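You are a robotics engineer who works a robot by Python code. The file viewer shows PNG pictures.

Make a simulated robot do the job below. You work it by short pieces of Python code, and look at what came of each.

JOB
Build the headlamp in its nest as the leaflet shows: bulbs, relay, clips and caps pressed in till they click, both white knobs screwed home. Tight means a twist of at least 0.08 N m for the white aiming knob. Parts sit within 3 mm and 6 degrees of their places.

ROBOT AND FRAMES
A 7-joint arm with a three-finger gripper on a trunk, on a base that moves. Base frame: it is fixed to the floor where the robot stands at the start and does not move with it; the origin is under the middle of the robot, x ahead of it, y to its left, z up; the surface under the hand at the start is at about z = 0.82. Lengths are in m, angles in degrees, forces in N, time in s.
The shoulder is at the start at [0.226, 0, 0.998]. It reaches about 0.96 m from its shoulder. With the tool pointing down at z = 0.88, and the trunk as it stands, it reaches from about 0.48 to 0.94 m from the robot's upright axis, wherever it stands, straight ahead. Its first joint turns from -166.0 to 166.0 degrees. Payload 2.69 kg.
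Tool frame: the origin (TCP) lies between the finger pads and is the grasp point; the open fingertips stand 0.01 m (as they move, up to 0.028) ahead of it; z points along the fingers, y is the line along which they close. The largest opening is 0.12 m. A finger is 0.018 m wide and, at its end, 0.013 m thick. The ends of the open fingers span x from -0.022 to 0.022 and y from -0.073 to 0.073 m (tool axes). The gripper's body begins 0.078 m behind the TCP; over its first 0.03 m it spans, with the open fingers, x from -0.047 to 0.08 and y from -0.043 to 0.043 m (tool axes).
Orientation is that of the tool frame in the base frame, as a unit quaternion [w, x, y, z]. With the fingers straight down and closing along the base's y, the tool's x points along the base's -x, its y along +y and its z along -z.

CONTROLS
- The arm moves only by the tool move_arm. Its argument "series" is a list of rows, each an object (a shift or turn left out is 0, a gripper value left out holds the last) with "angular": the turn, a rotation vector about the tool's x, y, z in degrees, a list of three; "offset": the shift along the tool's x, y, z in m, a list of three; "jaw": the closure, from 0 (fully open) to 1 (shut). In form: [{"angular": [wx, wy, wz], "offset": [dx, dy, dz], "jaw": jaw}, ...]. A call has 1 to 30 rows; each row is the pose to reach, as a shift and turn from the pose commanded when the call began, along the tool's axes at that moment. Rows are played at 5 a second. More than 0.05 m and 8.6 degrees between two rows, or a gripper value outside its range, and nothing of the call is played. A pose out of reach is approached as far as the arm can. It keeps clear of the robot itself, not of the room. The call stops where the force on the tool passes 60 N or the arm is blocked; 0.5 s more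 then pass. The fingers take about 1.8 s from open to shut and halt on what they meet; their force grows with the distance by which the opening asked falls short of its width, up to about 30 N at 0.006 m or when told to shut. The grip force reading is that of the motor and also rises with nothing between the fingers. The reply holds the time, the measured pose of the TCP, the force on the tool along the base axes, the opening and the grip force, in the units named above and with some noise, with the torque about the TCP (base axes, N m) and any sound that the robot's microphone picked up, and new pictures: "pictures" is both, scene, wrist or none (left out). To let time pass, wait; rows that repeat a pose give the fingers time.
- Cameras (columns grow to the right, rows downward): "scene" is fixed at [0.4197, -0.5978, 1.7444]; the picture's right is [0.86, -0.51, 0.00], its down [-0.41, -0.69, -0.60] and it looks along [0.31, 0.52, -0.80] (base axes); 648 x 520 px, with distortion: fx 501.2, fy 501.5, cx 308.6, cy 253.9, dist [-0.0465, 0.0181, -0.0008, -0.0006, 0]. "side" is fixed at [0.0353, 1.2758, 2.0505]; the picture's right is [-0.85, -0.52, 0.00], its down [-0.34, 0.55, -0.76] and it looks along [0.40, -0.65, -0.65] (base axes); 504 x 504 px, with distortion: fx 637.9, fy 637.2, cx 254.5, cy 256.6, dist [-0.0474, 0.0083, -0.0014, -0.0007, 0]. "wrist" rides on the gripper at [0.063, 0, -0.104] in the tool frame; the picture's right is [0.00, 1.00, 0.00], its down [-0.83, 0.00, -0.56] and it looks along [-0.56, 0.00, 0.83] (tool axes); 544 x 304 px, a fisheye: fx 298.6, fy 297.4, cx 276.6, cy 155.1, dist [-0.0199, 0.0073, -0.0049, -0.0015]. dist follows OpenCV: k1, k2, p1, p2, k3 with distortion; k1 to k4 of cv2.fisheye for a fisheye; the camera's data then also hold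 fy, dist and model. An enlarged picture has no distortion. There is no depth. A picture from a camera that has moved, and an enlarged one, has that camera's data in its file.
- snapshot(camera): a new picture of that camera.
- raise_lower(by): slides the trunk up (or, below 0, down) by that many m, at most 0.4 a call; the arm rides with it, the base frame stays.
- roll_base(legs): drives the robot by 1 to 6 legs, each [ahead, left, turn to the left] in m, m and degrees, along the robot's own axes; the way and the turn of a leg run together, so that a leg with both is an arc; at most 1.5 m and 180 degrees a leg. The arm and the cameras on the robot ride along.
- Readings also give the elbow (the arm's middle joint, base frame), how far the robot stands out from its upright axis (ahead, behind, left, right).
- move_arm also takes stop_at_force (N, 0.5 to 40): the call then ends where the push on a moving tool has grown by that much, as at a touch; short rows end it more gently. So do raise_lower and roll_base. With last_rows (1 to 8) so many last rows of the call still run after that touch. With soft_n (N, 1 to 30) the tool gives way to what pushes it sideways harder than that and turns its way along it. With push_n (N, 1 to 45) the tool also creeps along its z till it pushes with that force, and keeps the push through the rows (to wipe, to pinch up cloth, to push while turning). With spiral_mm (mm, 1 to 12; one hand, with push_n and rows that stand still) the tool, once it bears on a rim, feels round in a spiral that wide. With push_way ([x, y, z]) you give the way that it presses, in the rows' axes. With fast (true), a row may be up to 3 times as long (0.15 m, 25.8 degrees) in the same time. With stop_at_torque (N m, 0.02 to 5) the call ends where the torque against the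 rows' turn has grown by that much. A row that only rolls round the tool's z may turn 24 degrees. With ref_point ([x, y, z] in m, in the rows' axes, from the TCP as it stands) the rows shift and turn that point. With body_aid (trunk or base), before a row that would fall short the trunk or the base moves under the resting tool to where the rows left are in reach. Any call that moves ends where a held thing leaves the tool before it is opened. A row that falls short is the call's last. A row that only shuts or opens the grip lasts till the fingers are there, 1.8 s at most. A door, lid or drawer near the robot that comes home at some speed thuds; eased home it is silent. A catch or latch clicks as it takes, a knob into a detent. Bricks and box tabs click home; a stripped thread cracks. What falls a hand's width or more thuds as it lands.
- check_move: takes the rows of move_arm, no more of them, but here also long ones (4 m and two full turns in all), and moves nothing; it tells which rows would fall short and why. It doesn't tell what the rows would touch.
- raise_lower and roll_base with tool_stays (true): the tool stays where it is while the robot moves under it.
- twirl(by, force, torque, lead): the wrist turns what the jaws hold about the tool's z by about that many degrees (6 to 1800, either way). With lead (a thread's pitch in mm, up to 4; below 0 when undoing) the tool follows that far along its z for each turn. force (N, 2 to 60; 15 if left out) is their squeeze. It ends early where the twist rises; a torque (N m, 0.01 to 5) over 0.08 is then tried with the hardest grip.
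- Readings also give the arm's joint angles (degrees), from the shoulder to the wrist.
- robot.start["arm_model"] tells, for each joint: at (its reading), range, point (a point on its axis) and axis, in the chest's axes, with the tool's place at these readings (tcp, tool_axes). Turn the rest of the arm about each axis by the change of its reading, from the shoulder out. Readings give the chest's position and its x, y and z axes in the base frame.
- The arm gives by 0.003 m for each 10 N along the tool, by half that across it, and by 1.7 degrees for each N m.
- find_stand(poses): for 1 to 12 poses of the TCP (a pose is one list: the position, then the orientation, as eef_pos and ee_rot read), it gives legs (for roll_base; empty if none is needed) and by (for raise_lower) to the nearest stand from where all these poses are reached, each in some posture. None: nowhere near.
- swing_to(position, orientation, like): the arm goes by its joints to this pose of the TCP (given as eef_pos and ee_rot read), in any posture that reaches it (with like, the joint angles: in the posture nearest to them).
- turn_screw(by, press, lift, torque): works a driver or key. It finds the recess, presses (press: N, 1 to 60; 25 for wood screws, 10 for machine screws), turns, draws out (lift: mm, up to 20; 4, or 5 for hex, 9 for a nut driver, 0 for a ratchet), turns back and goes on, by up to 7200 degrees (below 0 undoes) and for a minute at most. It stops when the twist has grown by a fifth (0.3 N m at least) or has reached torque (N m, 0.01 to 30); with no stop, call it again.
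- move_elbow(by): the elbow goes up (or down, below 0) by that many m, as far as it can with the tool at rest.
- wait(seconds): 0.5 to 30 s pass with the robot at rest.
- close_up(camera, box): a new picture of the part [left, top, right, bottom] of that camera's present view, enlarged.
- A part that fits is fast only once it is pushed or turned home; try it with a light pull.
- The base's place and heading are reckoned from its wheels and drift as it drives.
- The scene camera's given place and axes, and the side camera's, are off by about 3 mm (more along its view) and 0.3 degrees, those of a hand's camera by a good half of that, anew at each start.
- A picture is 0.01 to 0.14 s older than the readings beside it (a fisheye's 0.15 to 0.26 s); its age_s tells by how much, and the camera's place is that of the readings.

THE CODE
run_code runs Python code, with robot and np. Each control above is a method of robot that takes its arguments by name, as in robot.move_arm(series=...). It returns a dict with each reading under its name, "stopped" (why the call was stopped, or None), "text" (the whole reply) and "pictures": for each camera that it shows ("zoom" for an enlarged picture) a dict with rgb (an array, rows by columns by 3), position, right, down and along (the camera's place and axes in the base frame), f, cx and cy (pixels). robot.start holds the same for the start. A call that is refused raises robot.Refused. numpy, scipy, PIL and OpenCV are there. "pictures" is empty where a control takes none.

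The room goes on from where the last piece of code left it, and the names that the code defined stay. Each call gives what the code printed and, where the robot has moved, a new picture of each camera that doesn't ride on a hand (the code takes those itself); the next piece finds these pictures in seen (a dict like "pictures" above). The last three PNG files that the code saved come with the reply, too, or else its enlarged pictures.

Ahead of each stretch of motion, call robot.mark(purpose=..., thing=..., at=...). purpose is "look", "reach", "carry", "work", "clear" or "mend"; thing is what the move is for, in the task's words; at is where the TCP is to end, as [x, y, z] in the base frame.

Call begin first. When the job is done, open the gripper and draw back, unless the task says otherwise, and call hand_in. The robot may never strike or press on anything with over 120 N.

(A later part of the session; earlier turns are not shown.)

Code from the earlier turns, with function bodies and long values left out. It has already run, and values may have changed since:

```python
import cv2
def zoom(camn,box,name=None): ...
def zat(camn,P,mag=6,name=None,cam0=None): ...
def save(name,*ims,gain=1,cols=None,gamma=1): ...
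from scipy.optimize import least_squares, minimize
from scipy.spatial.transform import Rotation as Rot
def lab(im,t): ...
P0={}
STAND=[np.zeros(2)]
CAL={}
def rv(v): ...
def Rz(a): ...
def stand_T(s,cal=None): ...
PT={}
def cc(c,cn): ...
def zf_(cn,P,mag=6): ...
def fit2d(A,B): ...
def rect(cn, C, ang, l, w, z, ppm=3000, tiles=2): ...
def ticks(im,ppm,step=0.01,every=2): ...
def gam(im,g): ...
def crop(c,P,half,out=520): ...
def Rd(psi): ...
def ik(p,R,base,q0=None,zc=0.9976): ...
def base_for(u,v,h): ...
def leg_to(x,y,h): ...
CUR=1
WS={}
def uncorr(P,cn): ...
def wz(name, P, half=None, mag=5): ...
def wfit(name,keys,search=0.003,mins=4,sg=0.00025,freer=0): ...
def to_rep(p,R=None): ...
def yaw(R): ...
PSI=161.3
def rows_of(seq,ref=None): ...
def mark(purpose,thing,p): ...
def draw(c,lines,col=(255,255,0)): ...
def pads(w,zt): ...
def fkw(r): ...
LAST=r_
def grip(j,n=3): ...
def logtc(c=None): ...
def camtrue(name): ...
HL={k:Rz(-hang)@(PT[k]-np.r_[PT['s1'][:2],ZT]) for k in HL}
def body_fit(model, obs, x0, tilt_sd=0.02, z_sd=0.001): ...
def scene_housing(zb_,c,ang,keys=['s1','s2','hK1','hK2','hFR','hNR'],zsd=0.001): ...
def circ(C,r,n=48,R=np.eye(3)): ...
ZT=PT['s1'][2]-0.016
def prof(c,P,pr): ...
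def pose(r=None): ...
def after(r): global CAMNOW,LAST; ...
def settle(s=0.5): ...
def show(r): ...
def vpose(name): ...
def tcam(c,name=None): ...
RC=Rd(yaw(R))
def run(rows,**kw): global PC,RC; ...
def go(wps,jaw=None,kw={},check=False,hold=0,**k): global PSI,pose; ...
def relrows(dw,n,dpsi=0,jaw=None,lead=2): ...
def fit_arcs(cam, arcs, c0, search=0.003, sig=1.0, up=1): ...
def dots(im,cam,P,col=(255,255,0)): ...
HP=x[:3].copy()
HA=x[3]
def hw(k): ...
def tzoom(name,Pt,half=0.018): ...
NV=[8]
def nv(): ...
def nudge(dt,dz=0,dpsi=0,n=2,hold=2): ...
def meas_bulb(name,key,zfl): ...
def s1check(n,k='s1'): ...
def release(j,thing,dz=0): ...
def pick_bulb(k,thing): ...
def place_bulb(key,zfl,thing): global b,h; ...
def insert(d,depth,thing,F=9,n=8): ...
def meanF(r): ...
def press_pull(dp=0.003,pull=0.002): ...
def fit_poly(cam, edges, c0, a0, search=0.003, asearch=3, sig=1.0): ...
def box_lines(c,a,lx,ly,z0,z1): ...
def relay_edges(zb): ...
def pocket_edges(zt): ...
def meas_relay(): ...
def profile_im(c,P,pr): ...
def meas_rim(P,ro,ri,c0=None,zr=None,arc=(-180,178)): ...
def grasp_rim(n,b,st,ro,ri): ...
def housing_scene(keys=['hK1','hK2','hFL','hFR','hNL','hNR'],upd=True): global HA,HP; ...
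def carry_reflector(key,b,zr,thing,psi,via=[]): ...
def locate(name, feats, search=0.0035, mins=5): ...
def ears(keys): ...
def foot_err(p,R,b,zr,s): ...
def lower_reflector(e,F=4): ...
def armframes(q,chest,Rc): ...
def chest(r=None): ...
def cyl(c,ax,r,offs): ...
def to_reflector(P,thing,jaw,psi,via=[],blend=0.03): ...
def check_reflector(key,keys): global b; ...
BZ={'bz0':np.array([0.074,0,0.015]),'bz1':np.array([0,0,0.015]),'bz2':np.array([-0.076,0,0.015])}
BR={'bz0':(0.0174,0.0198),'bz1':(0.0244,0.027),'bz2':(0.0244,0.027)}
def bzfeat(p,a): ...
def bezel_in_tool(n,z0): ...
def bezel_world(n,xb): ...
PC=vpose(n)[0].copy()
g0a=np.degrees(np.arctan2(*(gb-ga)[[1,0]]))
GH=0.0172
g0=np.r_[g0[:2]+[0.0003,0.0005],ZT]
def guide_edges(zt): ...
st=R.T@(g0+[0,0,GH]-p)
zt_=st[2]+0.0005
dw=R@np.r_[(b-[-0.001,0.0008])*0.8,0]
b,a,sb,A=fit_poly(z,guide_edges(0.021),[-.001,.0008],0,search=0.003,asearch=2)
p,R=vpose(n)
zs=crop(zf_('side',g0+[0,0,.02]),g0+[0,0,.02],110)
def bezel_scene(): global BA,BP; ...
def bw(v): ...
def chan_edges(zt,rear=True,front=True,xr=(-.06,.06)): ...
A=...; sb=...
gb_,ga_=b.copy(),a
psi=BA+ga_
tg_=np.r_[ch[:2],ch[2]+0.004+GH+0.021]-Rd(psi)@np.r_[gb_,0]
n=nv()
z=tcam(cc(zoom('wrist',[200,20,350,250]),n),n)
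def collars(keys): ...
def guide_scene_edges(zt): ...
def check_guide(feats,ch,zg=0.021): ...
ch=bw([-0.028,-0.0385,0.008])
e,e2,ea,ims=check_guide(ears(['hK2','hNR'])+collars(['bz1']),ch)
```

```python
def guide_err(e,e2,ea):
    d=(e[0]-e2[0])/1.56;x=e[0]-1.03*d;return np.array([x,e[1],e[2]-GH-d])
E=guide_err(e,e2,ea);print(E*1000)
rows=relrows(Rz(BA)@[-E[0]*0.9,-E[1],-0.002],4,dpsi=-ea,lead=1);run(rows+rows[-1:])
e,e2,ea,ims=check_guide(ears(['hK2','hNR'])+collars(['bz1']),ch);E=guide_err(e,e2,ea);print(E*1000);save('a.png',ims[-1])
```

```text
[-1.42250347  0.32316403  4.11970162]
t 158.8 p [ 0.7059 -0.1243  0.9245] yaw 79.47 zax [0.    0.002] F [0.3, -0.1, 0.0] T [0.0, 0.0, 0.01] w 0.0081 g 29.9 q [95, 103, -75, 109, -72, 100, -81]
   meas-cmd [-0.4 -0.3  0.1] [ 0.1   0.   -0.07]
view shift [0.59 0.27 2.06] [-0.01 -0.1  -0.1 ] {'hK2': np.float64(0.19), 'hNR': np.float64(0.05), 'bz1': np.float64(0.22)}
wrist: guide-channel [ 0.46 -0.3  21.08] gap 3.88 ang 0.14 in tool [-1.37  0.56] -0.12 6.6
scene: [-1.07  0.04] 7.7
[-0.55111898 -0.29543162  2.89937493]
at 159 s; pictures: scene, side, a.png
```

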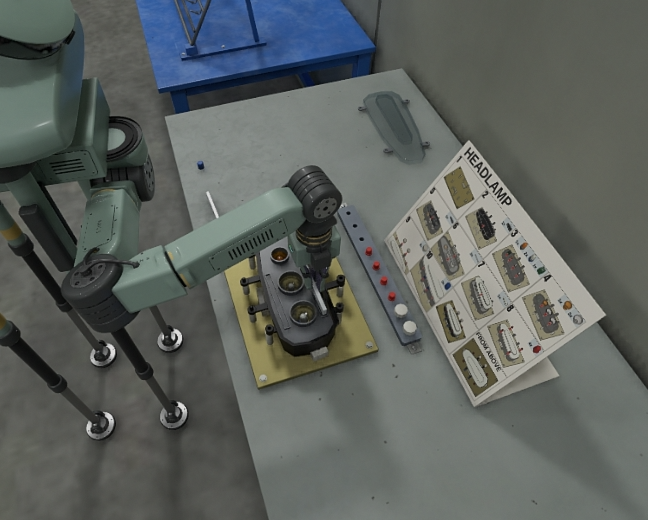

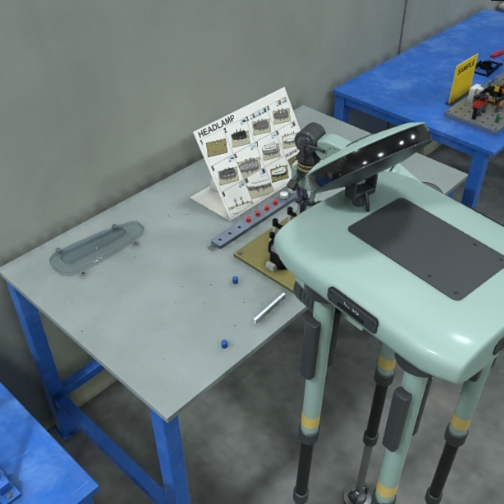

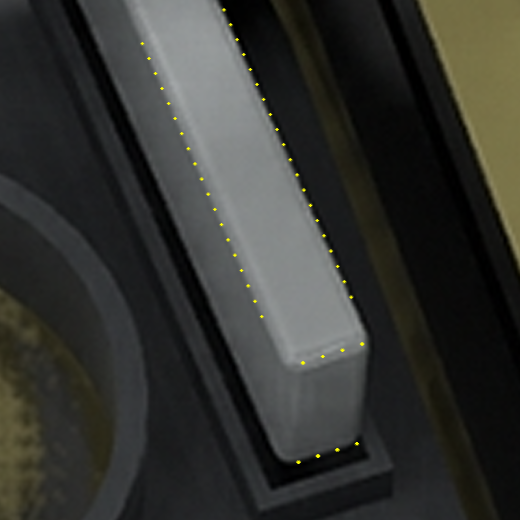

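```python
run(relrows(Rz(BA)@[0.0005,0.00015,-0.0075],7,lead=3),stop_at_force=3)
e,e2,ea,ims=check_guide(ears(['hK2','hNR'])+collars(['bz1']),ch,0.022);E=guide_err(e,e2,ea);print(E*1000);save('a.png',ims[-1],zat('scene',ch),gamma=0.8)
```

```text
t 160.6 p [ 0.706  -0.1234  0.9198] yaw 79.47 zax [0.0008 0.002 ] F [0.6, 0.3, 2.3] T [-0.1, 0.04, 0.0] w 0.0081 g 29.8 q [96, 102, -75, 110, -73, 99, -81]
   meas-cmd [-0.2  0.2  2.9] [ 0.08 -0.04 -0.06]
view shift [ 0.37  0.25 -0.48] [-0.   -0.03 -0.1 ] {'hK2': np.float64(0.04), 'hNR': np.float64(0.03), 'bz1': np.float64(0.05)}
wrist: guide-channel [ 0.6   0.05 12.83] gap -4.37 ang 0.15 in tool [-2.06  0.54] -0.13 6.7
scene: [-0.19  0.21] 7.4
[ 0.07995978  0.04569103 -4.86951121]
at 161 s; pictures: scene, side, a.png
```

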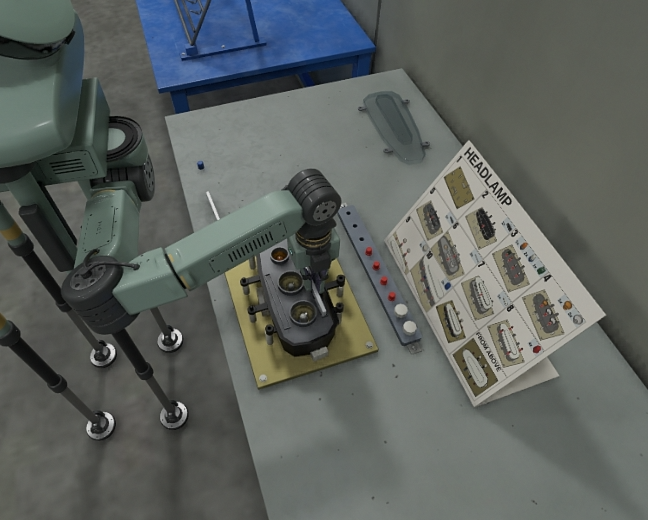

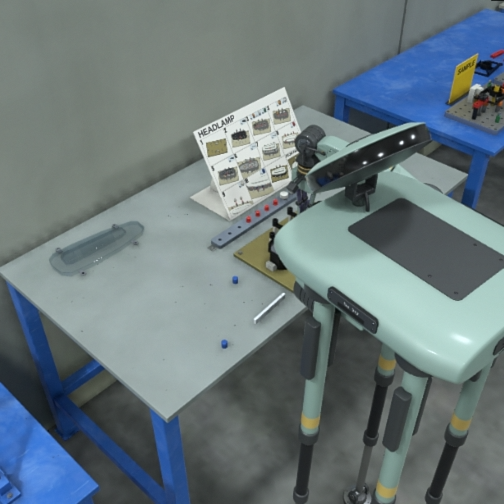

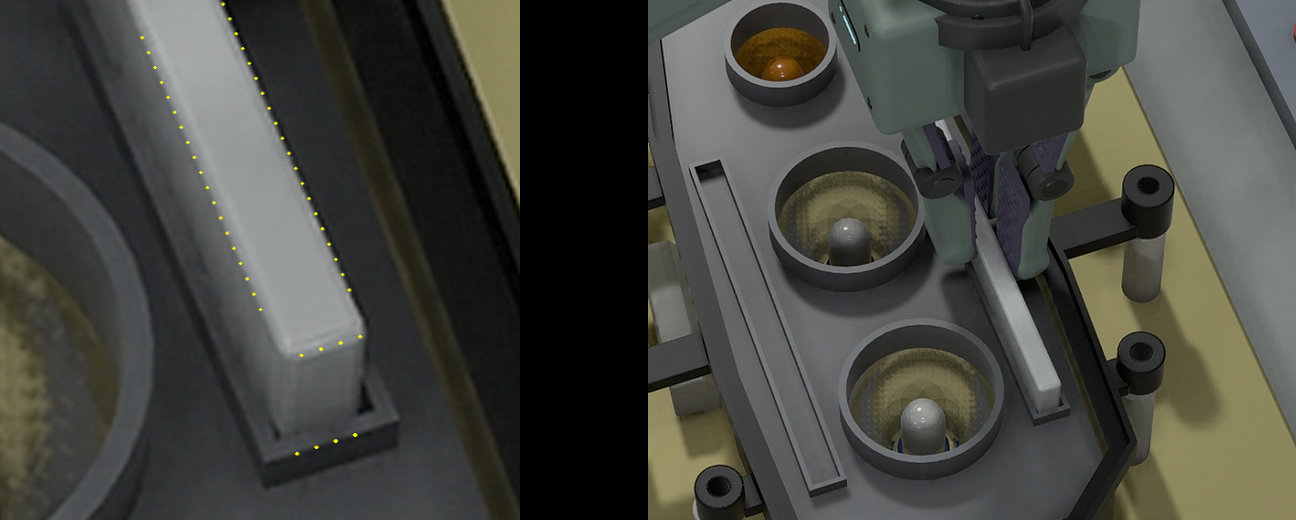

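```python
PC=vpose('w%d'%NV[0])[0]-[0,0,0.001]
release(0.89,'light guide',-0.0012)
go([(np.r_[PC[:2],0.975],PSI)])
def roll_to(bs,purpose,thing,at):
    global CUR,PC,RC,PSI
    Rs,ts=stand_T(CUR);rep=Rs.T@(np.r_[bs[:2],0]-ts);lg=leg_to(rep[0],rep[1],bs[2]-yaw(Rs));print('leg',lg)
    mark(purpose,thing,at);y0=yaw(pose()[1])
    r=robot.roll_base(legs=[lg]);c=np.array(r['robot x, y, heading'][:2])
    STAND.append(c);CUR+=1;CAL[('st',CUR)]=np.r_[(Rs@np.r_[c,0]+ts)[:2]-c,np.radians(yaw(Rs))]
    after(r);print(r['robot x, y, heading']);settle(0.5)
    dy=(yaw(pose()[1])-y0+180)%360-180;RC=Rz(dy)@RC;PSI+=dy;PC=pose()[0].copy()
bs=base_for(.452,.585,-20);print(bs)
g1=np.array([0.632,0.214,ZT])
roll_to(bs,'reach','light guide',g1+[0,0,0.04])
n=nv();save('a.png',cv2.resize(WS[n]['rgb'],None,fx=2,fy=2,interpolation=cv2.INTER_CUBIC))
```

```text
t 161.3 p [ 0.7059 -0.1242  0.9198] yaw 79.52 zax [0.0015 0.0013] F [0.6, -0.5, -0.3] T [-0.01, 0.01, 0.02] w 0.0132 g 0.0 q [96, 102, -75, 110, -73, 99, -81]
   meas-cmd [-0.5 -1.   0.3] [ 0.03 -0.08 -0.  ]
t 162.5 p [ 0.706  -0.1246  0.9756] yaw 79.62 zax [ 0.0019 -0.    ] F [1.0, 0.5, 0.0] T [-0.01, -0.01, -0.04] w 0.0132 g 0.1 q [95, 106, -70, 106, -68, 104, -82]
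   meas-cmd [-0.2 -1.3  0.6] [-0.   -0.11  0.39]
[  0.35075153   0.55718943 -20.        ]
leg [0.014445753396125473, 0.2566077290121637, -1.229960585983001]
t 165.2 p [0.7966 0.101  0.9743] yaw 78.34 zax [0.0032 0.0005] F [0.4, -0.4, 0.0] T [0.04, 0.02, 0.02] w 0.0132 g 0.1 q [95, 106, -70, 106, -68, 103, -82]
[0.3472, 0.5514, -19.7]
t 165.7 p [0.7966 0.1013 0.9744] yaw 78.34 zax [0.0035 0.0008] F [0.0, -0.4, -1.0] T [0.0, 0.01, 0.02] w 0.0132 g 0.0 q [95, 106, -70, 106, -68, 103, -82]
   > mean force: [-0.04, -0.01, -0.2]
at 166 s; pictures: scene, side, a.png
```

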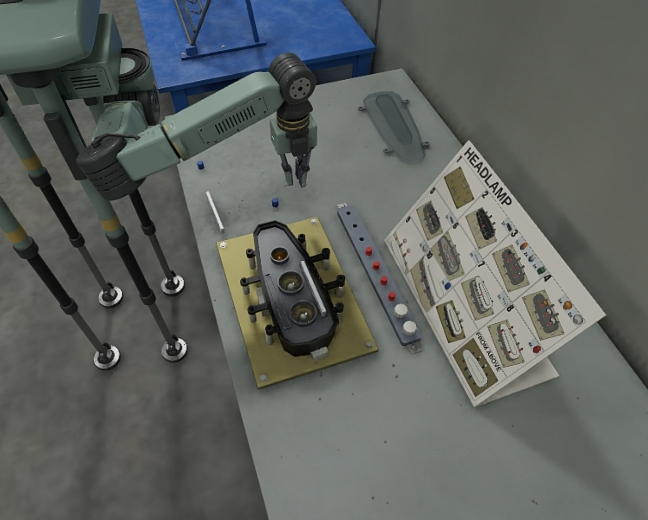

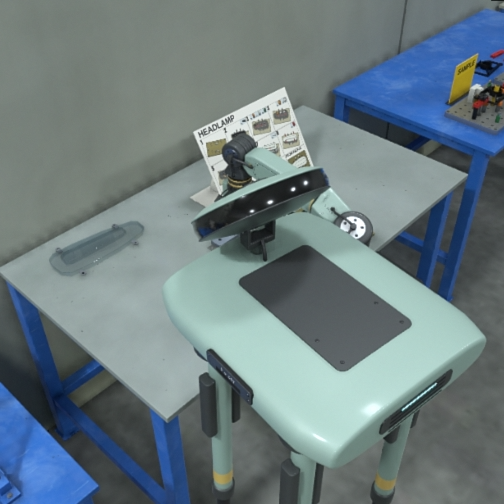

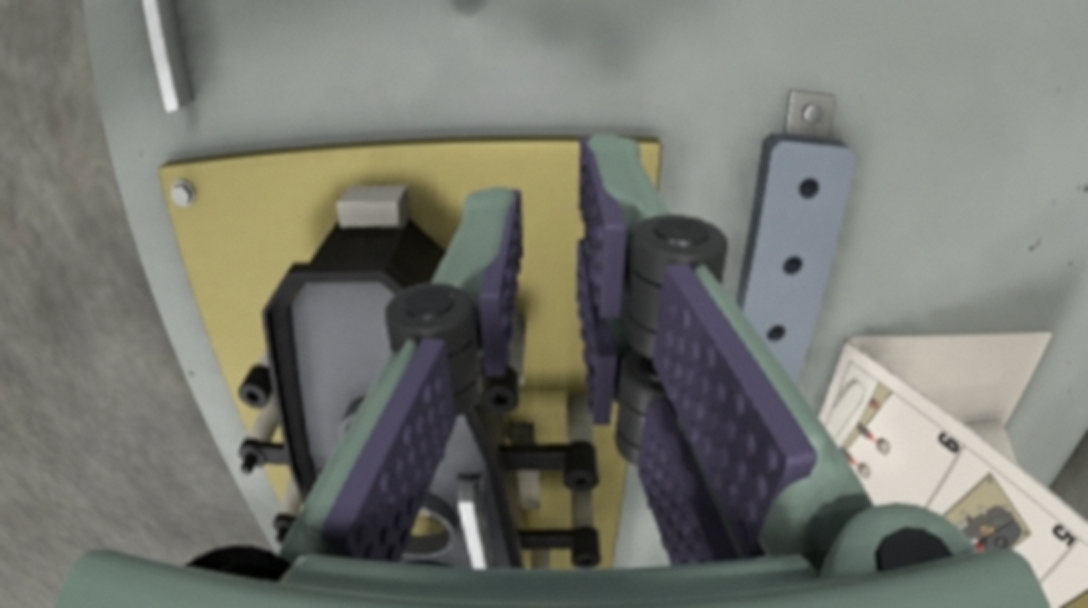

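```python
housing_scene();bezel_scene()
def holes(keys): return [(k,np.r_[P0[k][:2],ZT+0.014],[(0.0053,-1)]) for k in keys]
def restand(name,feats,search=0.008,mins=4.5):
    global PC,RC
    obs=[];ims=[]
    for k,P,rs in feats:
        z=wz(name,P,half=max(r for r,s in rs)*1.5+search)
        if z is None:continue
        b,sb,A=fit_arcs(z,[(r,P[2],-180,177,s) for r,s in rs],P,search)
        C=np.r_[b,P[2]];ims.append(lab(cv2.resize(dots(gam(z['rgb'],.7),z,A),(200,200),interpolation=cv2.INTER_AREA),'%s %.1f'%(k,sb)))
        if sb>mins:obs.append((k,P,z['position'],(C-z['position'])/np.linalg.norm(C-z['position'])))
    c=vpose(name)[0]
    def res(x):
        R=rv(x[3:]);e=[]
        for k,P,o,d in obs:
            w=P-(R@(o-c)+c+x[:3]);d=R@d;e.append((w-d*(w@d))/0.0003)
        return np.r_[np.ravel(e),x[:2]/0.01,x[2]/0.0012,x[3:5]/0.002,x[5]/0.02]
    o=least_squares(res,np.zeros(6),x_scale=1e-3,loss='soft_l1',f_scale=2);x=o.x
    print('shift',(x[:3]*1000).round(2),np.degrees(x[3:]).round(2),{k[0]:round(float(e),2) for k,e in zip(obs,np.linalg.norm(o.fun[:-6].reshape(-1,3),axis=1)*0.3)})
    Rs,ts=stand_T(CUR);Rn=Rz(np.degrees(x[5]));cs=np.r_[STAND[CUR],0];new=Rn@(Rs@cs+ts-c)+c+np.r_[x[:2],0]
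    CAL[('st',CUR)]=np.r_[(new-cs)[:2],CAL[('st',CUR)][2]+x[5]];print('stand',CAL[('st',CUR)])
    PC=pose()[0]+[0,0,x[2]];RC=Rn@RC;return ims
ims=restand(n,ears(['hNL','hFL','hK1','hK2'])+holes(['wb0','wb1','ab']));save('a.png',*ims)
# near guide from the scene camera
g1a=82.5
def guide_top_edges(zt):
    return [([-.064,s*.004,zt],[.064,s*.004,zt],[0,s,0],1) for s in(-1,1)]+[([s*.0648,-.004,zt],[s*.0648,.004,zt],[s,0,0],1) for s in(-1,1)]*3
zs=zf_('scene',g1);c,g1a,sb,A=fit_poly(zs,guide_top_edges(ZT+GH),g1,g1a,search=0.006,asearch=2);print(c,g1a,sb);g1=np.r_[c,ZT]
save('b.png',draw(zs,box_lines(g1,g1a,0.065,0.004,ZT,ZT+GH)))
```

```text
housing [ 0.6739 -0.0911  0.8325] 79.53 [0.07 0.03 0.1  0.14 0.12 0.04]
bezel in housing [ 0.06  0.21 44.  ] -0.13 [0.03 0.03 0.05]
shift [-2.74  0.43  1.22] [-0.04  0.   -0.21] {'hNL': 0.02, 'hK2': 0.14, 'wb0': 0.04, 'wb1': 0.03, 'ab': 0.06}
stand [ 0.00418641  0.00547855 -0.00493843]
[0.63224571 0.21465589] 82.20394879941588 6.214615976382678
at 166 s; pictures: a.png, b.png
```

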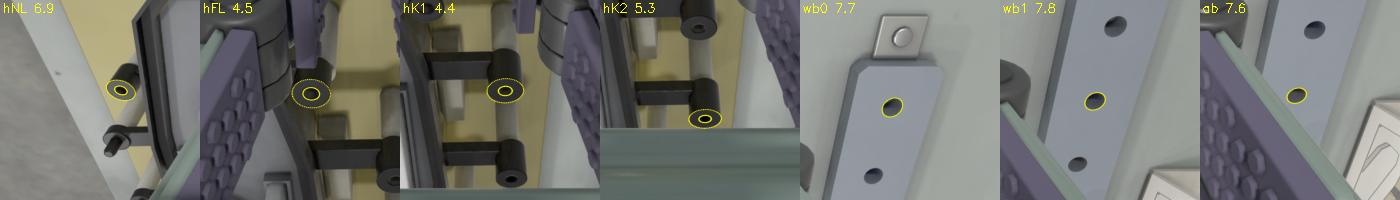

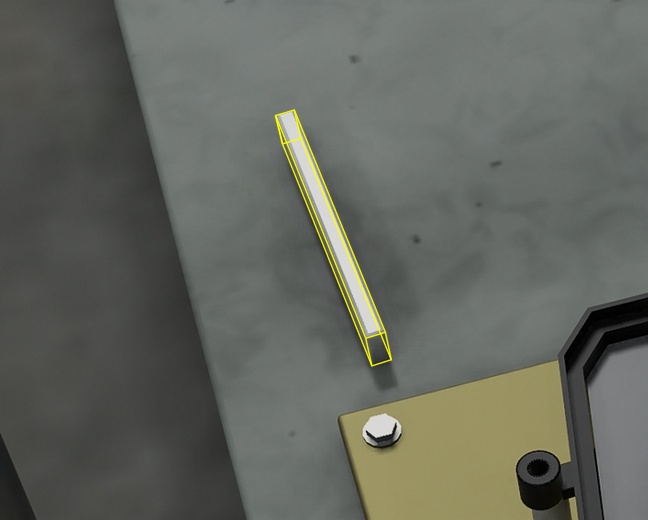

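```python
tg_=np.r_[g1[:2],ZT+GH+0.038]-Rd(g1a)@[-0.001,0.0008,0]
mark('reach','light guide',np.r_[tg_[:2],ZT+GH+0.0215])
r=go([(np.r_[tg_[:2],0.93],g1a),(tg_,g1a)],jaw=0.82,jawspan=(0.1,0.6),blend=0.04,hold=2,check=True)
n=nv();p,R=vpose(n);st=R.T@(g1+[0,0,GH]-p);print(st)
ims=locate(n,ears(['hNL','hFL']),mins=4);p,R=vpose(n);st=R.T@(g1+[0,0,GH]-p);print(st)
z=tcam(cc(zoom('wrist',[150,0,400,260]),n),n)
b,a,sb,A=fit_poly(z,guide_edges(st[2]),st,0,search=0.003,asearch=2);print(b*1000,a,sb)
save('a.png',dots(z['rgb'],z,A),*ims)
```

```text
11 would fall short: row 8, 9, 10, 11 (row 8: the arm would meet the robot's body; short by 0.011 m and 0.0 degrees; another posture of the arm reaches the last pose; with body_aid the robot looks for a place from which the rows are in reach)
[ 0.07703481 -0.1818197   0.13627891]
view shift [0.15 0.02 1.01] [-0.04  0.07 -0.01] {'hNL': np.float64(0.07), 'hFL': np.float64(0.06)}
[ 0.07706779 -0.18183794  0.13741662]
[  77.88341324 -176.88050743] 4.128957586714613 0.8700766819558272
at 166 s; pictures: scene, side, a.png
```

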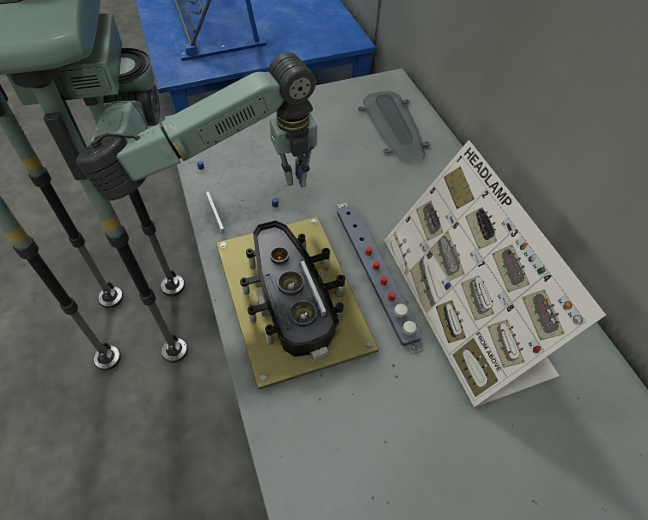

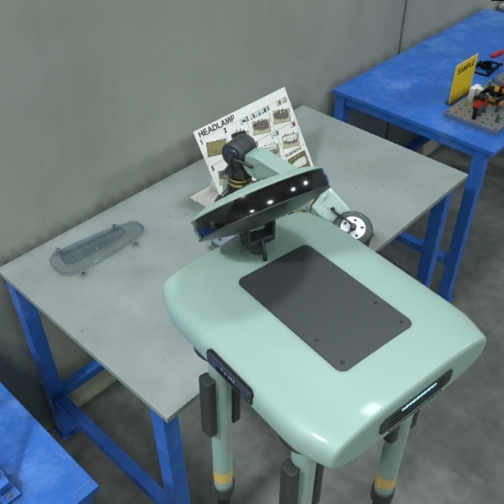

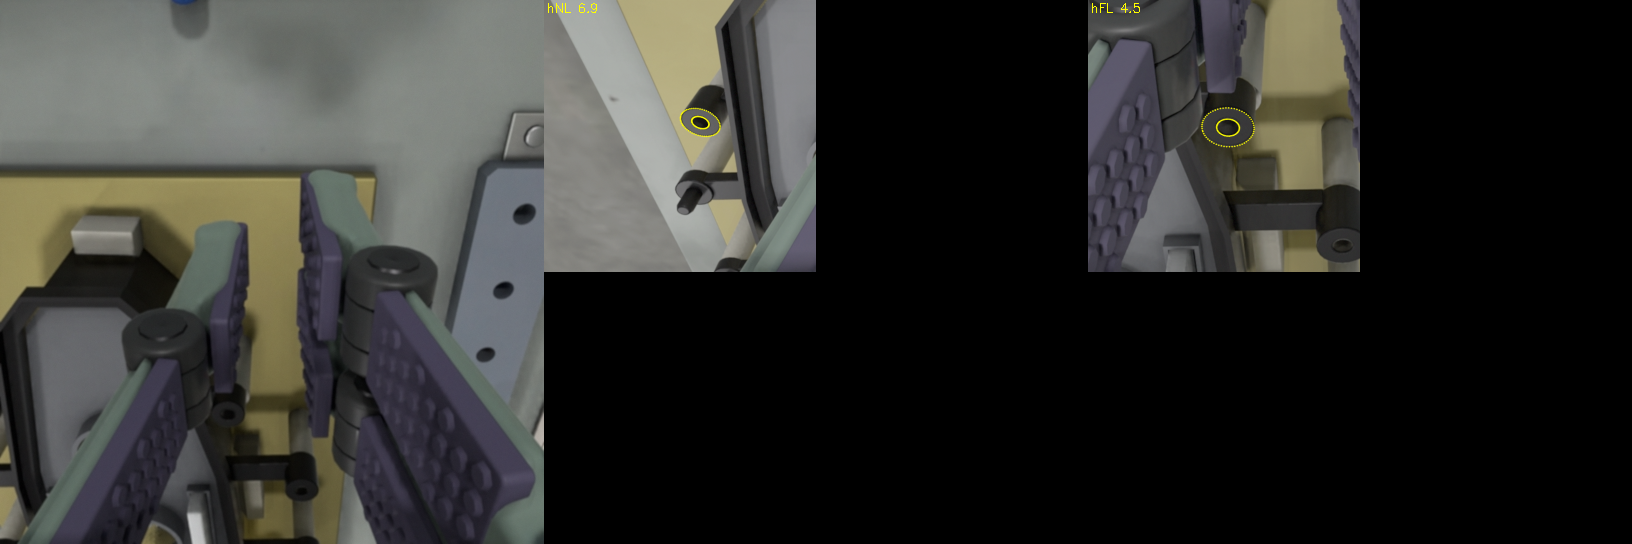

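```python
print(LAST['elbow'],LAST['joint angles'])
for off in(0,0.01,0.02,0.03):
    for zv in(0.93,0.90):
        t2=tg_-Rz(g1a)@[off,0,0]
        print(off,zv,end=' ');go([(np.r_[t2[:2],zv],g1a),(t2-[0,0,0.017],g1a)],blend=0.04,check='only')
q=list(np.roll(Rot.from_matrix(to_rep(tg_,Rd(g1a))[1]).as_quat(),1))
lens=np.mean([PT[k] for k in('lA','lB','lC','lD')],0);print(lens)
ql=list(np.roll(Rot.from_matrix(to_rep(tg_,Rd(75))[1]).as_quat(),1))
print(robot.find_stand(poses=[list(to_rep(tg_-[0,0,0.017]))+q,list(to_rep(lens+[0,0,0.035]))+ql])['text'])
```

```text
[0.4484, 0.1544, 1.1122] [94.6, 106.3, -70.5, 105.5, -68.5, 103.4, -82.0]
0 0.93 9 would fall short: row 7, 8, 9 (row 7: the arm would meet the robot's body; short by 0.009 m and 0.0 degrees; another posture of the arm reaches the last pose; with body_aid the robot looks for a place from which the rows are in reach)
0 0.9 9 would fall short: row 8, 9 (row 8: the arm would meet the robot's body; short by 0.022 m and 0.0 degrees; another posture of the arm reaches the last pose; with body_aid the robot looks for a place from which the rows are in reach)
0.01 0.93 9 would fall short: row 7, 8, 9 (row 7: the arm would meet the robot's body; short by 0.011 m and 0.0 degrees; another posture of the arm reaches the last pose; with body_aid the robot looks for a place from which the rows are in reach)
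0.01 0.9 9 would fall short: row 8, 9 (row 8: the arm would meet the robot's body; short by 0.023 m and 0.0 degrees; another posture of the arm reaches the last pose; with body_aid the robot looks for a place from which the rows are in reach)
0.02 0.93 9 would fall short: row 7, 8, 9 (row 7: the arm would meet the robot's body; short by 0.012 m and 0.0 degrees; another posture of the arm reaches the last pose; with body_aid the robot looks for a place from which the rows are in reach)
0.02 0.9 8 would fall short: row 7, 8 (row 7: the arm would meet the robot's body; short by 0.018 m and 0.0 degrees; another posture of the arm reaches the last pose; with body_aid the robot looks for a place from which the rows are in reach)
0.03 0.93 9 would fall short: row 7, 8, 9 (row 7: the arm would meet the robot's body; short by 0.012 m and 0.0 degrees; another posture of the arm reaches the last pose; with body_aid the robot looks for a place from which the rows are in reach)
0.03 0.9 8 would fall short: row 7, 8 (row 7: the arm would meet the robot's body; short by 0.019 m and 0.0 degrees; another posture of the arm reaches the last pose; with body_aid the robot looks for a place from which the rows are in reach)
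[1.20490854 0.25862677 0.82945374]
legs: None
by: None
at 166 s; pictures: scene, side
```

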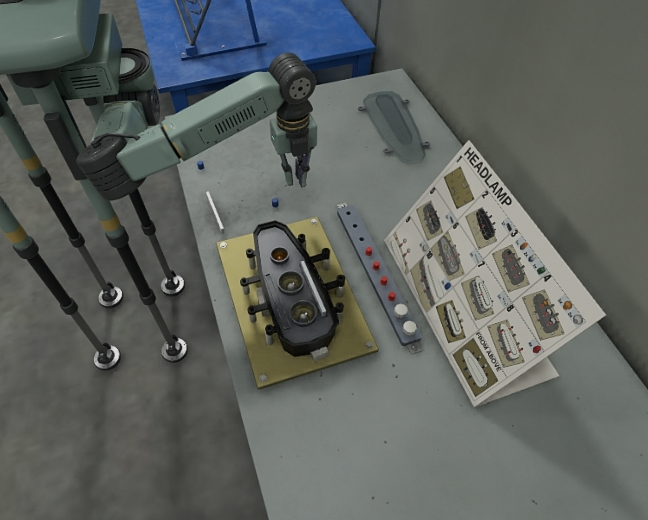

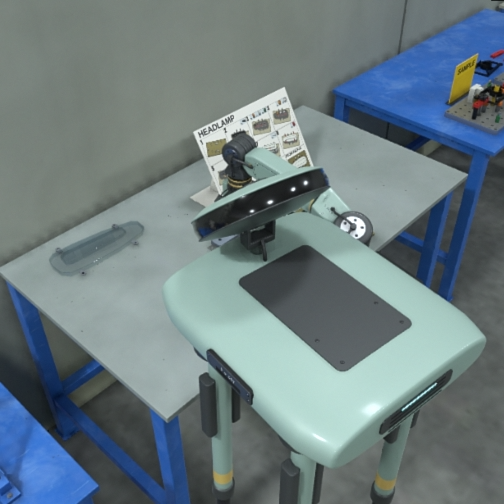

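```python
Rs,ts=stand_T(CUR);bx=(Rs@np.r_[LAST['robot x, y, heading'][:2],0]+ts)[:2];bh=LAST['robot x, y, heading'][2]+yaw(Rs)
sh=bx+0.2248*Rz(bh)[:2,0];print(bx,bh,sh)
for h in(bh,-36):
    bs=np.r_[sh-0.2248*Rz(h)[:2,0],h]
    for nm,P,psi in[('g1',tg_-[0,0,.017],g1a),('g1 short',tg_+[0.02,-0.012,0.01],g1a),('chan',bw([-0.028,0.0385,0.045]),BA),('lens',lens+[0,0.006,0.035],75),('lensHi',lens+[0,0.006,0.10],75)]:
        q,e,pts=ik(P,Rd(psi),bs,np.array([95,104,-80,105,-72,98,-60.]));print(round(h),nm,q.round(0),round(e,1),pts[3].round(2))
roll_to(bs,'reach','light guide',g1+[0,0,0.04])
n=nv();ims=restand(n,ears(['hNL','hFL','hK1','hK2','hNR','hFR'])+holes(['wb0','wb1','ab']),mins=4.3);save('a.png',*ims)
go([(np.r_[tg_[:2],0.93],g1a),(tg_-[0,0,0.017],g1a)],blend=0.04,check='only')
```

```text
[0.35138789 0.55717855] -19.98295097149218 [0.56265366 0.48035528]
-20 g1 [133. 110. -75. 144. -66.  82. -90.] 0.0 [0.28 0.3  1.13]
-20 g1 short [128. 110. -72. 139. -64.  86. -89.] 0.0 [0.3  0.27 1.13]
-20 chan [ 102.  110.  -91.   74.  -70.   94. -127.] 0.0 [0.41 0.17 1.12]
-20 lens [  22.  107. -108.   49.  -66.   89.  -71.] 0.0 [0.84 0.27 1.09]
-20 lensHi [  20.  109. -100.   42.  -70.   97.  -73.] 0.0 [0.85 0.29 1.11]
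-36 g1 [117. 110. -75. 144. -66.  82. -90.] 0.0 [0.28 0.3  1.13]
-36 g1 short [112. 110. -72. 139. -63.  86. -89.] 0.0 [0.3  0.28 1.13]
-36 chan [  86.  110.  -91.   74.  -70.   94. -127.] 0.0 [0.41 0.17 1.12]
-36 lens [   6.  107. -107.   49.  -66.   89.  -71.] 0.0 [0.84 0.27 1.09]
-36 lensHi [   4.  109. -100.   42.  -70.   97.  -73.] 0.0 [0.85 0.29 1.11]
leg [-1.0825494046664843e-16, 0.06284289440178464, -16.017049028507817]
t 170.1 p [0.7046 0.0609 0.9746] yaw 65.22 zax [ 0.0027 -0.0002] F [0.2, -1.1, 0.0] T [0.0, 0.01, 0.02] w 0.0132 g 0.0 q [95, 106, -70, 106, -68, 103, -82]
   > stops so far: 1
   > stopped in leg 1: the robot was blocked (the scanner: something stands in the base's way); the commanded pose is now the measured one
[0.3697, 0.6011, -32.8]
t 170.6 p [0.7046 0.0609 0.9746] yaw 65.22 zax [ 0.0027 -0.0002] F [-0.3, 0.5, 0.6] T [0.04, -0.02, 0.01] w 0.0132 g 0.0 q [95, 106, -70, 106, -68, 103, -82]
   > mean force: [0.12, -0.26, -0.17]
   > stops so far: 1
shift [-1.64 -1.03  1.02] [-0.01 -0.04 -0.09] {'hFL': 0.03, 'hK1': 0.06, 'wb0': 0.06, 'wb1': 0.02, 'ab': 0.03}
stand [ 0.00364451  0.00485675 -0.00650971]
8 every row is in reach
at 171 s; pictures: scene, side, a.png
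```

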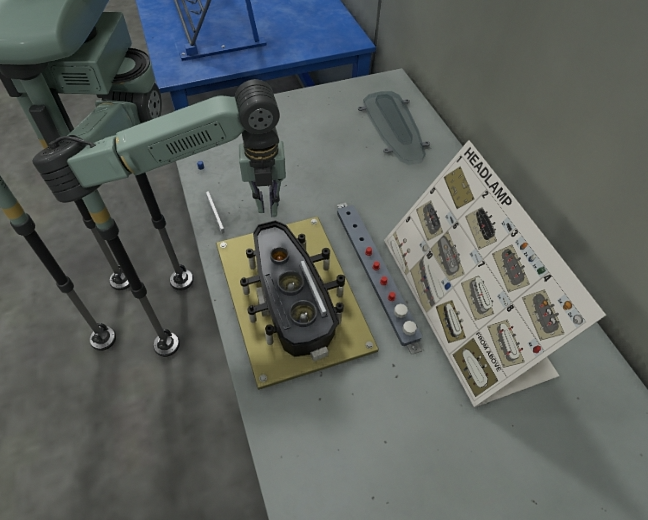

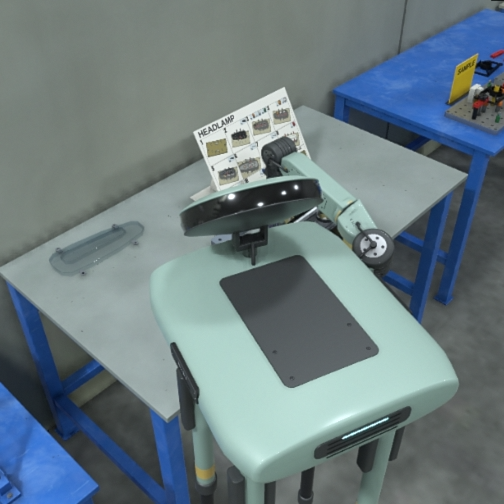

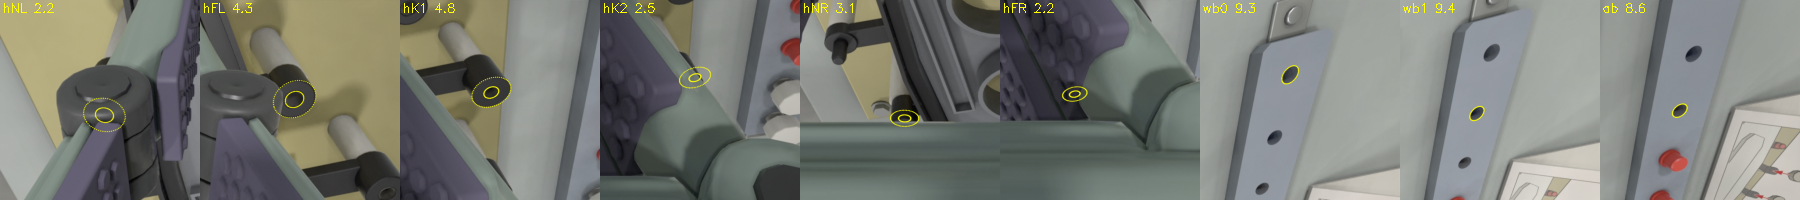

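```python
mark('reach','light guide',np.r_[tg_[:2],ZT+GH+0.0215])
r=go([(np.r_[tg_[:2],0.955],g1a),(tg_,g1a)],jaw=0.82,jawspan=(0.1,0.6),blend=0.04,hold=2,check=True)
assert r is not None
n=nv();p,R=vpose(n);st=R.T@(g1+[0,0,GH]-p);print(st)
ims=locate(n,ears(['hNL','hFL']),mins=4);p,R=vpose(n);st=R.T@(g1+[0,0,GH]-p);print(st)
z=tcam(cc(zoom('wrist',[150,0,400,260]),n),n)
b,a,sb,A=fit_poly(z,guide_edges(st[2]),st,0,search=0.003,asearch=2);print(b*1000,a,sb)
save('a.png',dots(z['rgb'],z,A),*ims)
```

```text
10 every row is in reach
t 172.7 p [0.6313 0.2161 0.8739] yaw 82.52 zax [ 0.    -0.002] F [1.0, -0.9, -0.2] T [-0.01, 0.0, 0.0] w 0.021 g 0.1 q [116, 100, -70, 143, -68, 94, -86]
   > mean force: [0.07, 0.16, -0.64]
   > stops so far: 1
   meas-cmd [-0.3  0.4 -1.7] [-0.11 -0.    0.32]
[-0.00128569  0.00109592  0.03627599]
nothing located
[-0.00128569  0.00109592  0.03627599]
[0.31936135 0.87621607] 0.25709074654912817 6.636839757431042
at 173 s; pictures: scene, side, a.png
```

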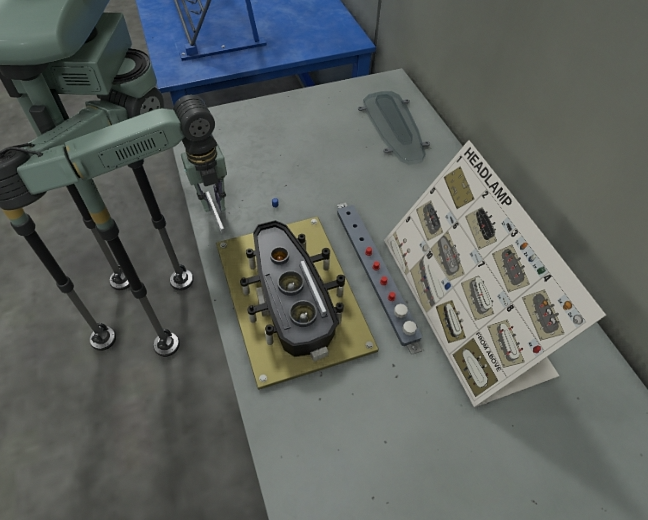

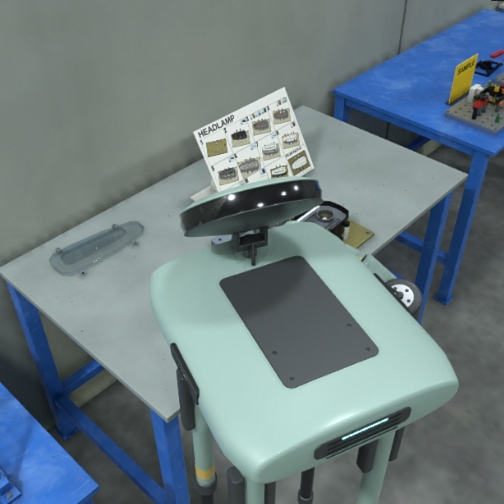

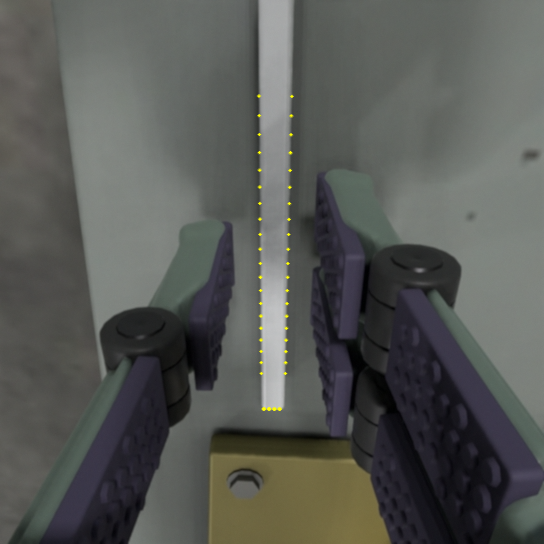

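```python
run(relrows([0,0,-0.0163],4,dpsi=a));grip(1.0)
n=nv();z=tcam(cc(zoom('wrist',[200,20,350,250]),n),n)
b,a,sb,A=fit_poly(z,guide_edges(0.0213),[-.001,.0008],0,search=0.003,asearch=2);print(b*1000,a,sb)
assert 0.007<LAST['gripper_width']<0.009
gb_,ga_=b.copy(),a
ch=bw([-0.028,0.0385,0.008]);psi=BA+ga_
tg_=np.r_[ch[:2],ch[2]+0.004+GH+0.0213]-Rd(psi)@np.r_[gb_,0]
mark('carry','light guide',tg_-[0,0,0.008])
r=go([(np.r_[PC[:2]+[0.002,-0.005],0.955],PSI),(np.r_[tg_[:2],0.955],psi),(tg_,psi)],blend=0.025,hold=3,check=True,v=0.2,acc=0.35)
assert r is not None
e,e2,ea,ims=check_guide(ears(['hK2','hNR','hFR'])+collars(['bz1']),ch,0.0213);E=guide_err(e,e2,ea);print(E*1000);save('a.png',*ims,cols=3)
```

```text
t 174.0 p [0.6308 0.216  0.8572] yaw 83.11 zax [-0.0004 -0.0009] F [0.5, -0.3, 1.1] T [0.01, 0.01, -0.02] w 0.021 g 0.0 q [116, 98, -73, 144, -71, 93, -87]
   > stops so far: 1
   meas-cmd [-0.7  0.2 -1.8] [-0.03  0.03  0.6 ]
t 175.1 p [0.6308 0.2161 0.8572] yaw 83.11 zax [-0.0004 -0.001 ] F [0.0, 0.2, -0.1] T [0.01, 0.01, -0.01] w 0.008 g 29.8 q [116, 98, -73, 144, -71, 93, -87]
   > mean force: [0.16, 0.01, -0.07]
   > stops so far: 1
   meas-cmd [-0.6  0.2 -1.5] [-0.03  0.02  0.51]
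[-1.71172913  0.59021942] -0.276026659564841 6.017150055773995
17 every row is in reach
t 178.6 p [ 0.6284 -0.1101  0.9264] yaw 79.51 zax [0.0008 0.    ] F [-0.7, 1.1, 0.0] T [0.03, -0.02, 0.0] w 0.008 g 29.7 q [89, 104, -84, 74, -78, 100, -126]
   > mean force: [-0.08, -0.17, -0.18]
   > stops so far: 1
   meas-cmd [-2.  -0.4 -0.6] [ 0.   -0.05  0.38]
view shift [ 0.55 -0.21  2.1 ] [-0.07 -0.17 -0.31] {'hK2': np.float64(0.22), 'hFR': np.float64(0.04), 'bz1': np.float64(0.23)}
wrist: guide-channel [-0.92  1.3  22.74] gap 5.54 ang -0.06 in tool [-1.71  0.52] -0.14 6.6
scene: [-1.27  0.91] 8.0
[-1.15159662  1.29966576  5.31540934]
at 179 s; pictures: scene, side, a.png
```

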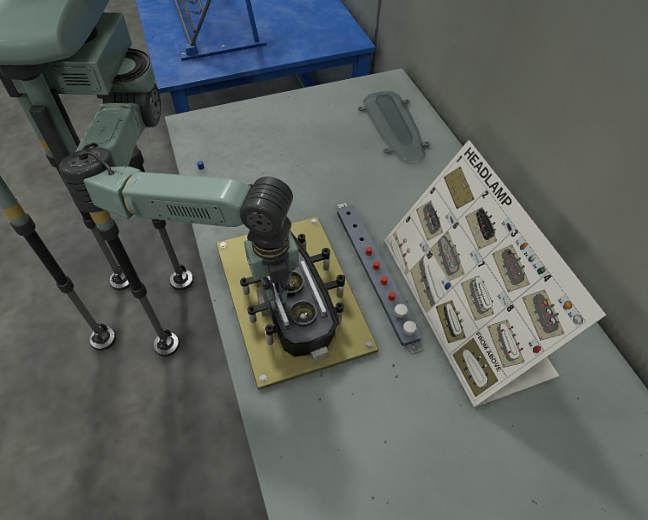

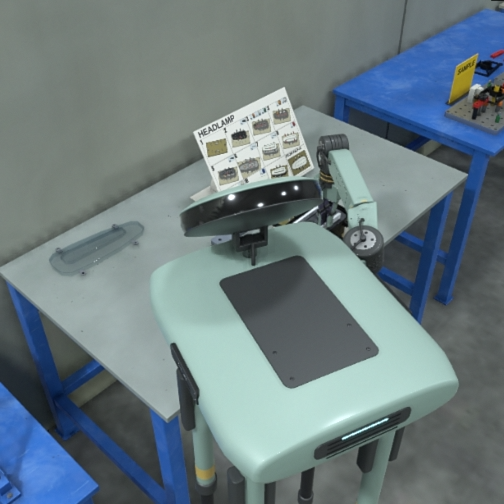

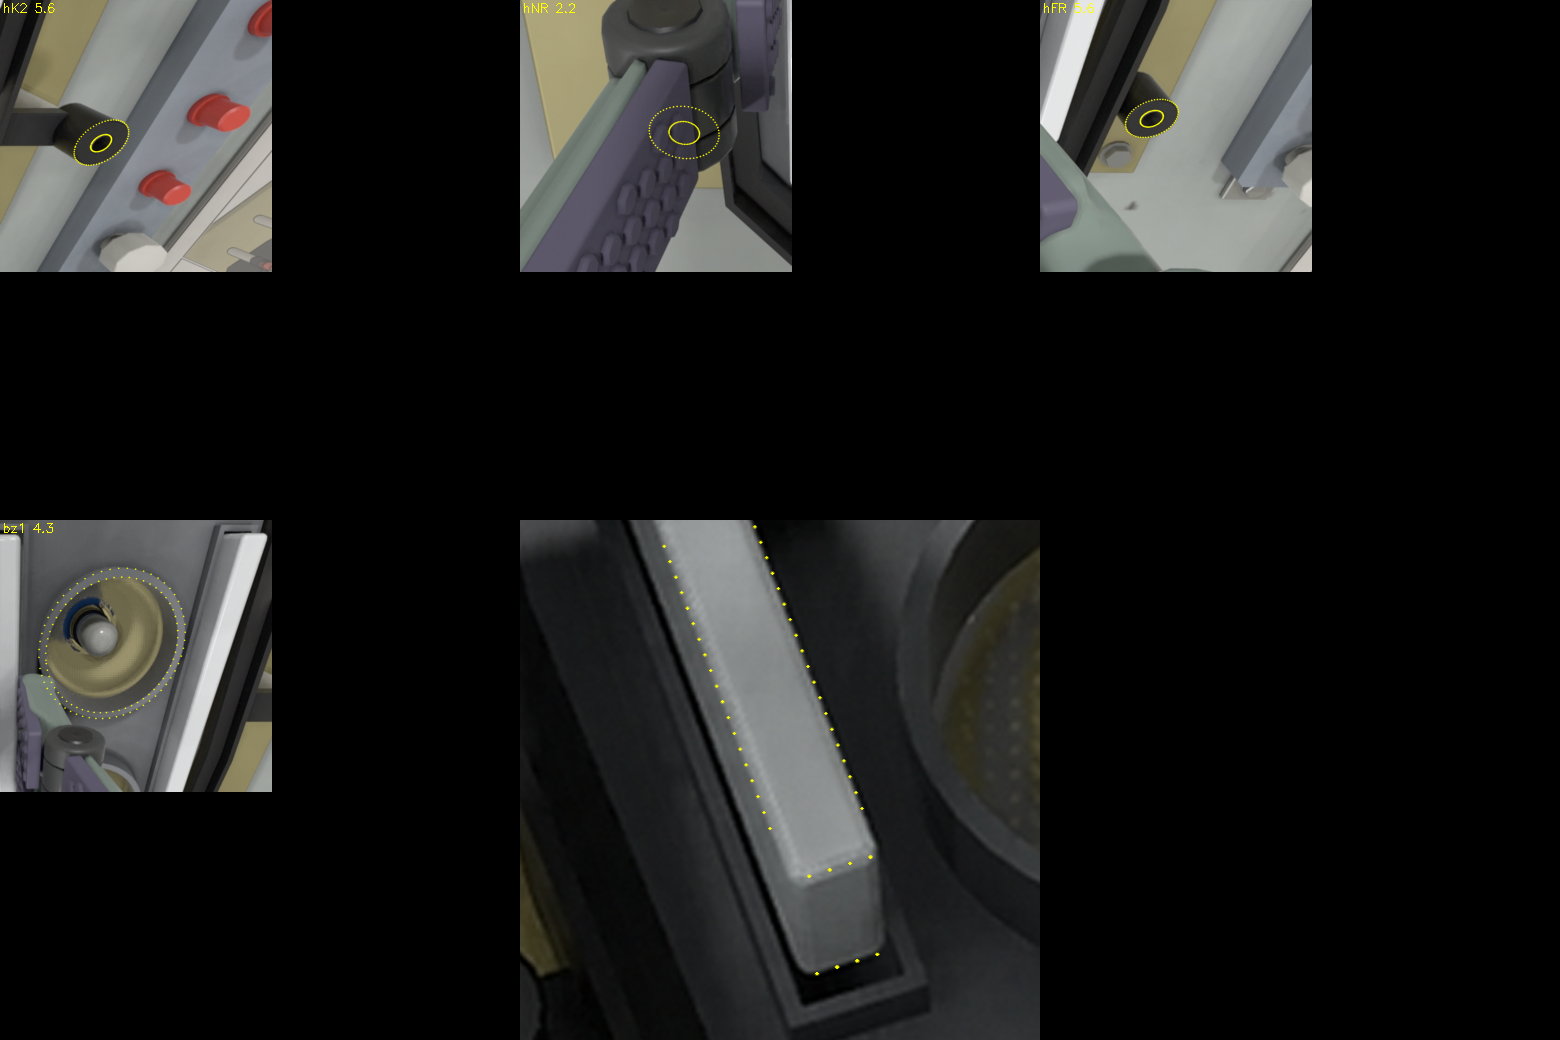

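```python
rows=relrows(Rz(BA)@[0.0010,-0.0011,-0.0025],4,dpsi=-ea,lead=1);run(rows+rows[-1:])
e,e2,ea,ims=check_guide(ears(['hK2','hFR'])+collars(['bz1']),ch,0.0213);E=guide_err(e,e2,ea);print(E*1000);save('a.png',ims[-1])
```

```text
t 179.7 p [ 0.6299 -0.1082  0.9237] yaw 79.48 zax [0.0012 0.0012] F [0.7, 0.1, -0.6] T [-0.01, 0.01, 0.01] w 0.008 g 29.5 q [89, 104, -84, 74, -78, 100, -125]
   > stops so far: 1
   meas-cmd [-1.4  0.8 -0.6] [ 0.07 -0.06  0.24]
view shift [ 0.93 -1.07  1.72] [-0.08 -0.15 -0.25] {'hK2': np.float64(0.21), 'hFR': np.float64(0.06), 'bz1': np.float64(0.19)}
wrist: guide-channel [ 0.51 -0.39 19.67] gap 2.47 ang -0.03 in tool [-1.68  0.54] -0.15 6.7
scene: [ 0.07 -0.65] 8.0
[ 0.21796388 -0.38810759  2.1868354 ]
at 180 s; pictures: scene, side, a.png
```

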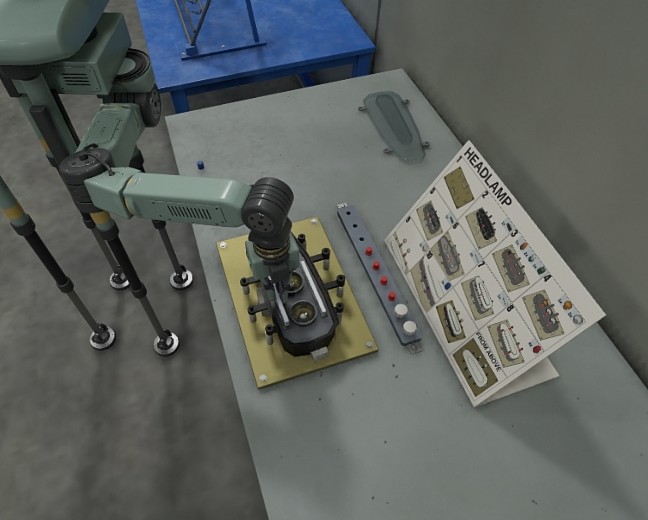

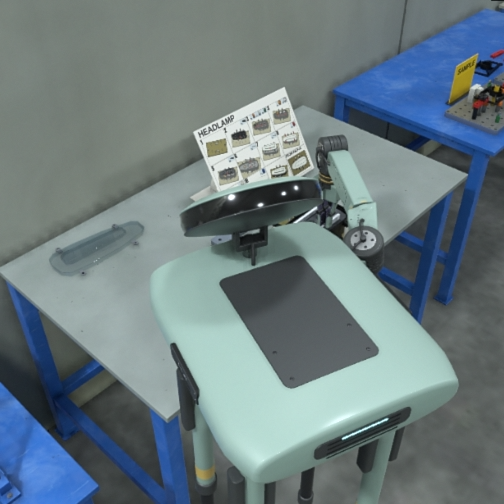

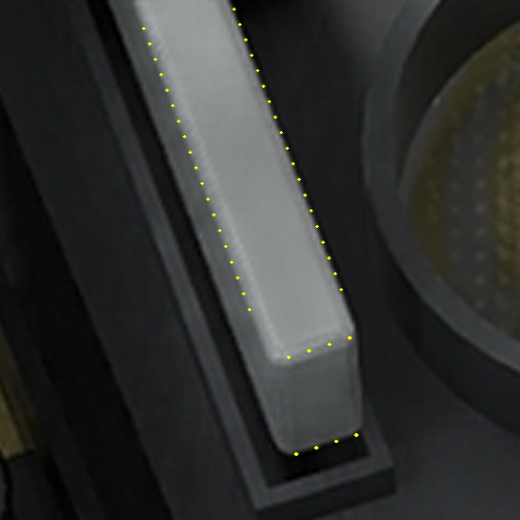

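```python
run(relrows(Rz(BA)@[-0.0001,0.0003,-0.0068],7,lead=3),stop_at_force=3)
e,e2,ea,ims=check_guide(ears(['hK2','hFR'])+collars(['bz1']),ch,0.0213);E=guide_err(e,e2,ea);print(E*1000);save('a.png',ims[-1],zat('scene',ch),gamma=0.8)
LK={'lA':'hFR','lB':'hNR','lC':'hFL','lD':'hNL'}
la,lt,e_=fit2d([HL[v] for v in LK.values()],[PT[k] for k in LK]);print(la,lt,(e_*1000).round(2),PT['lA'][2]-ZT)
LK2={'lA':'hNR','lB':'hFR','lC':'hNL','lD':'hFL'}
la2,lt2,e_=fit2d([HL[v] for v in LK2.values()],[PT[k] for k in LK2]);print(la2,lt2,(e_*1000).round(2))
save('b.png',ticks(rect('scene',lt,la,0.34,0.18,ZT+0.009,3500),3500))
save('c.png',ticks(rect('side',lt,la,0.34,0.18,ZT+0.009,3500),3500))
```

```text
t 181.3 p [ 0.631  -0.1101  0.9207] yaw 79.42 zax [ 0.0024 -0.0004] F [-0.3, 0.4, 0.1] T [-0.01, 0.0, 0.01] w 0.008 g 30.2 q [89, 104, -84, 74, -78, 100, -125]
   > stops so far: 1
   > stopped in row 6: the force on the tool changed by as much as was asked; the commanded pose now lies on the row's line, as far along as the tool got
   meas-cmd [0. 0. 0.] [-0.03 -0.12  0.14]
view shift [0.17 1.13 2.64] [-0.13 -0.17 -0.28] {'hK2': np.float64(0.2), 'hFR': np.float64(0.13), 'bz1': np.float64(0.32)}
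wrist: guide-channel [ 0.83 -0.62 17.59] gap 0.39 ang -0.14 in tool [-1.7   0.51] -0.13 6.8
scene: [ 0.43 -0.93] 8.0
[ 0.5698197  -0.61692833  0.1292577 ]
-106.16323667588935 [1.20710957 0.26529458] [[ 0.07 -0.1 ]
 [ 0.    0.06]
 [-0.09 -0.02]
 [ 0.02  0.06]] 0.009006870830437719
-106.06916397315901 [1.20709862 0.26529818] [[ 139.19  -40.37]
 [-139.41   40.41]
 [ 113.48  -32.84]
 [-113.25   32.8 ]]
at 181 s; pictures: scene, side, a.png, b.png, c.png
```

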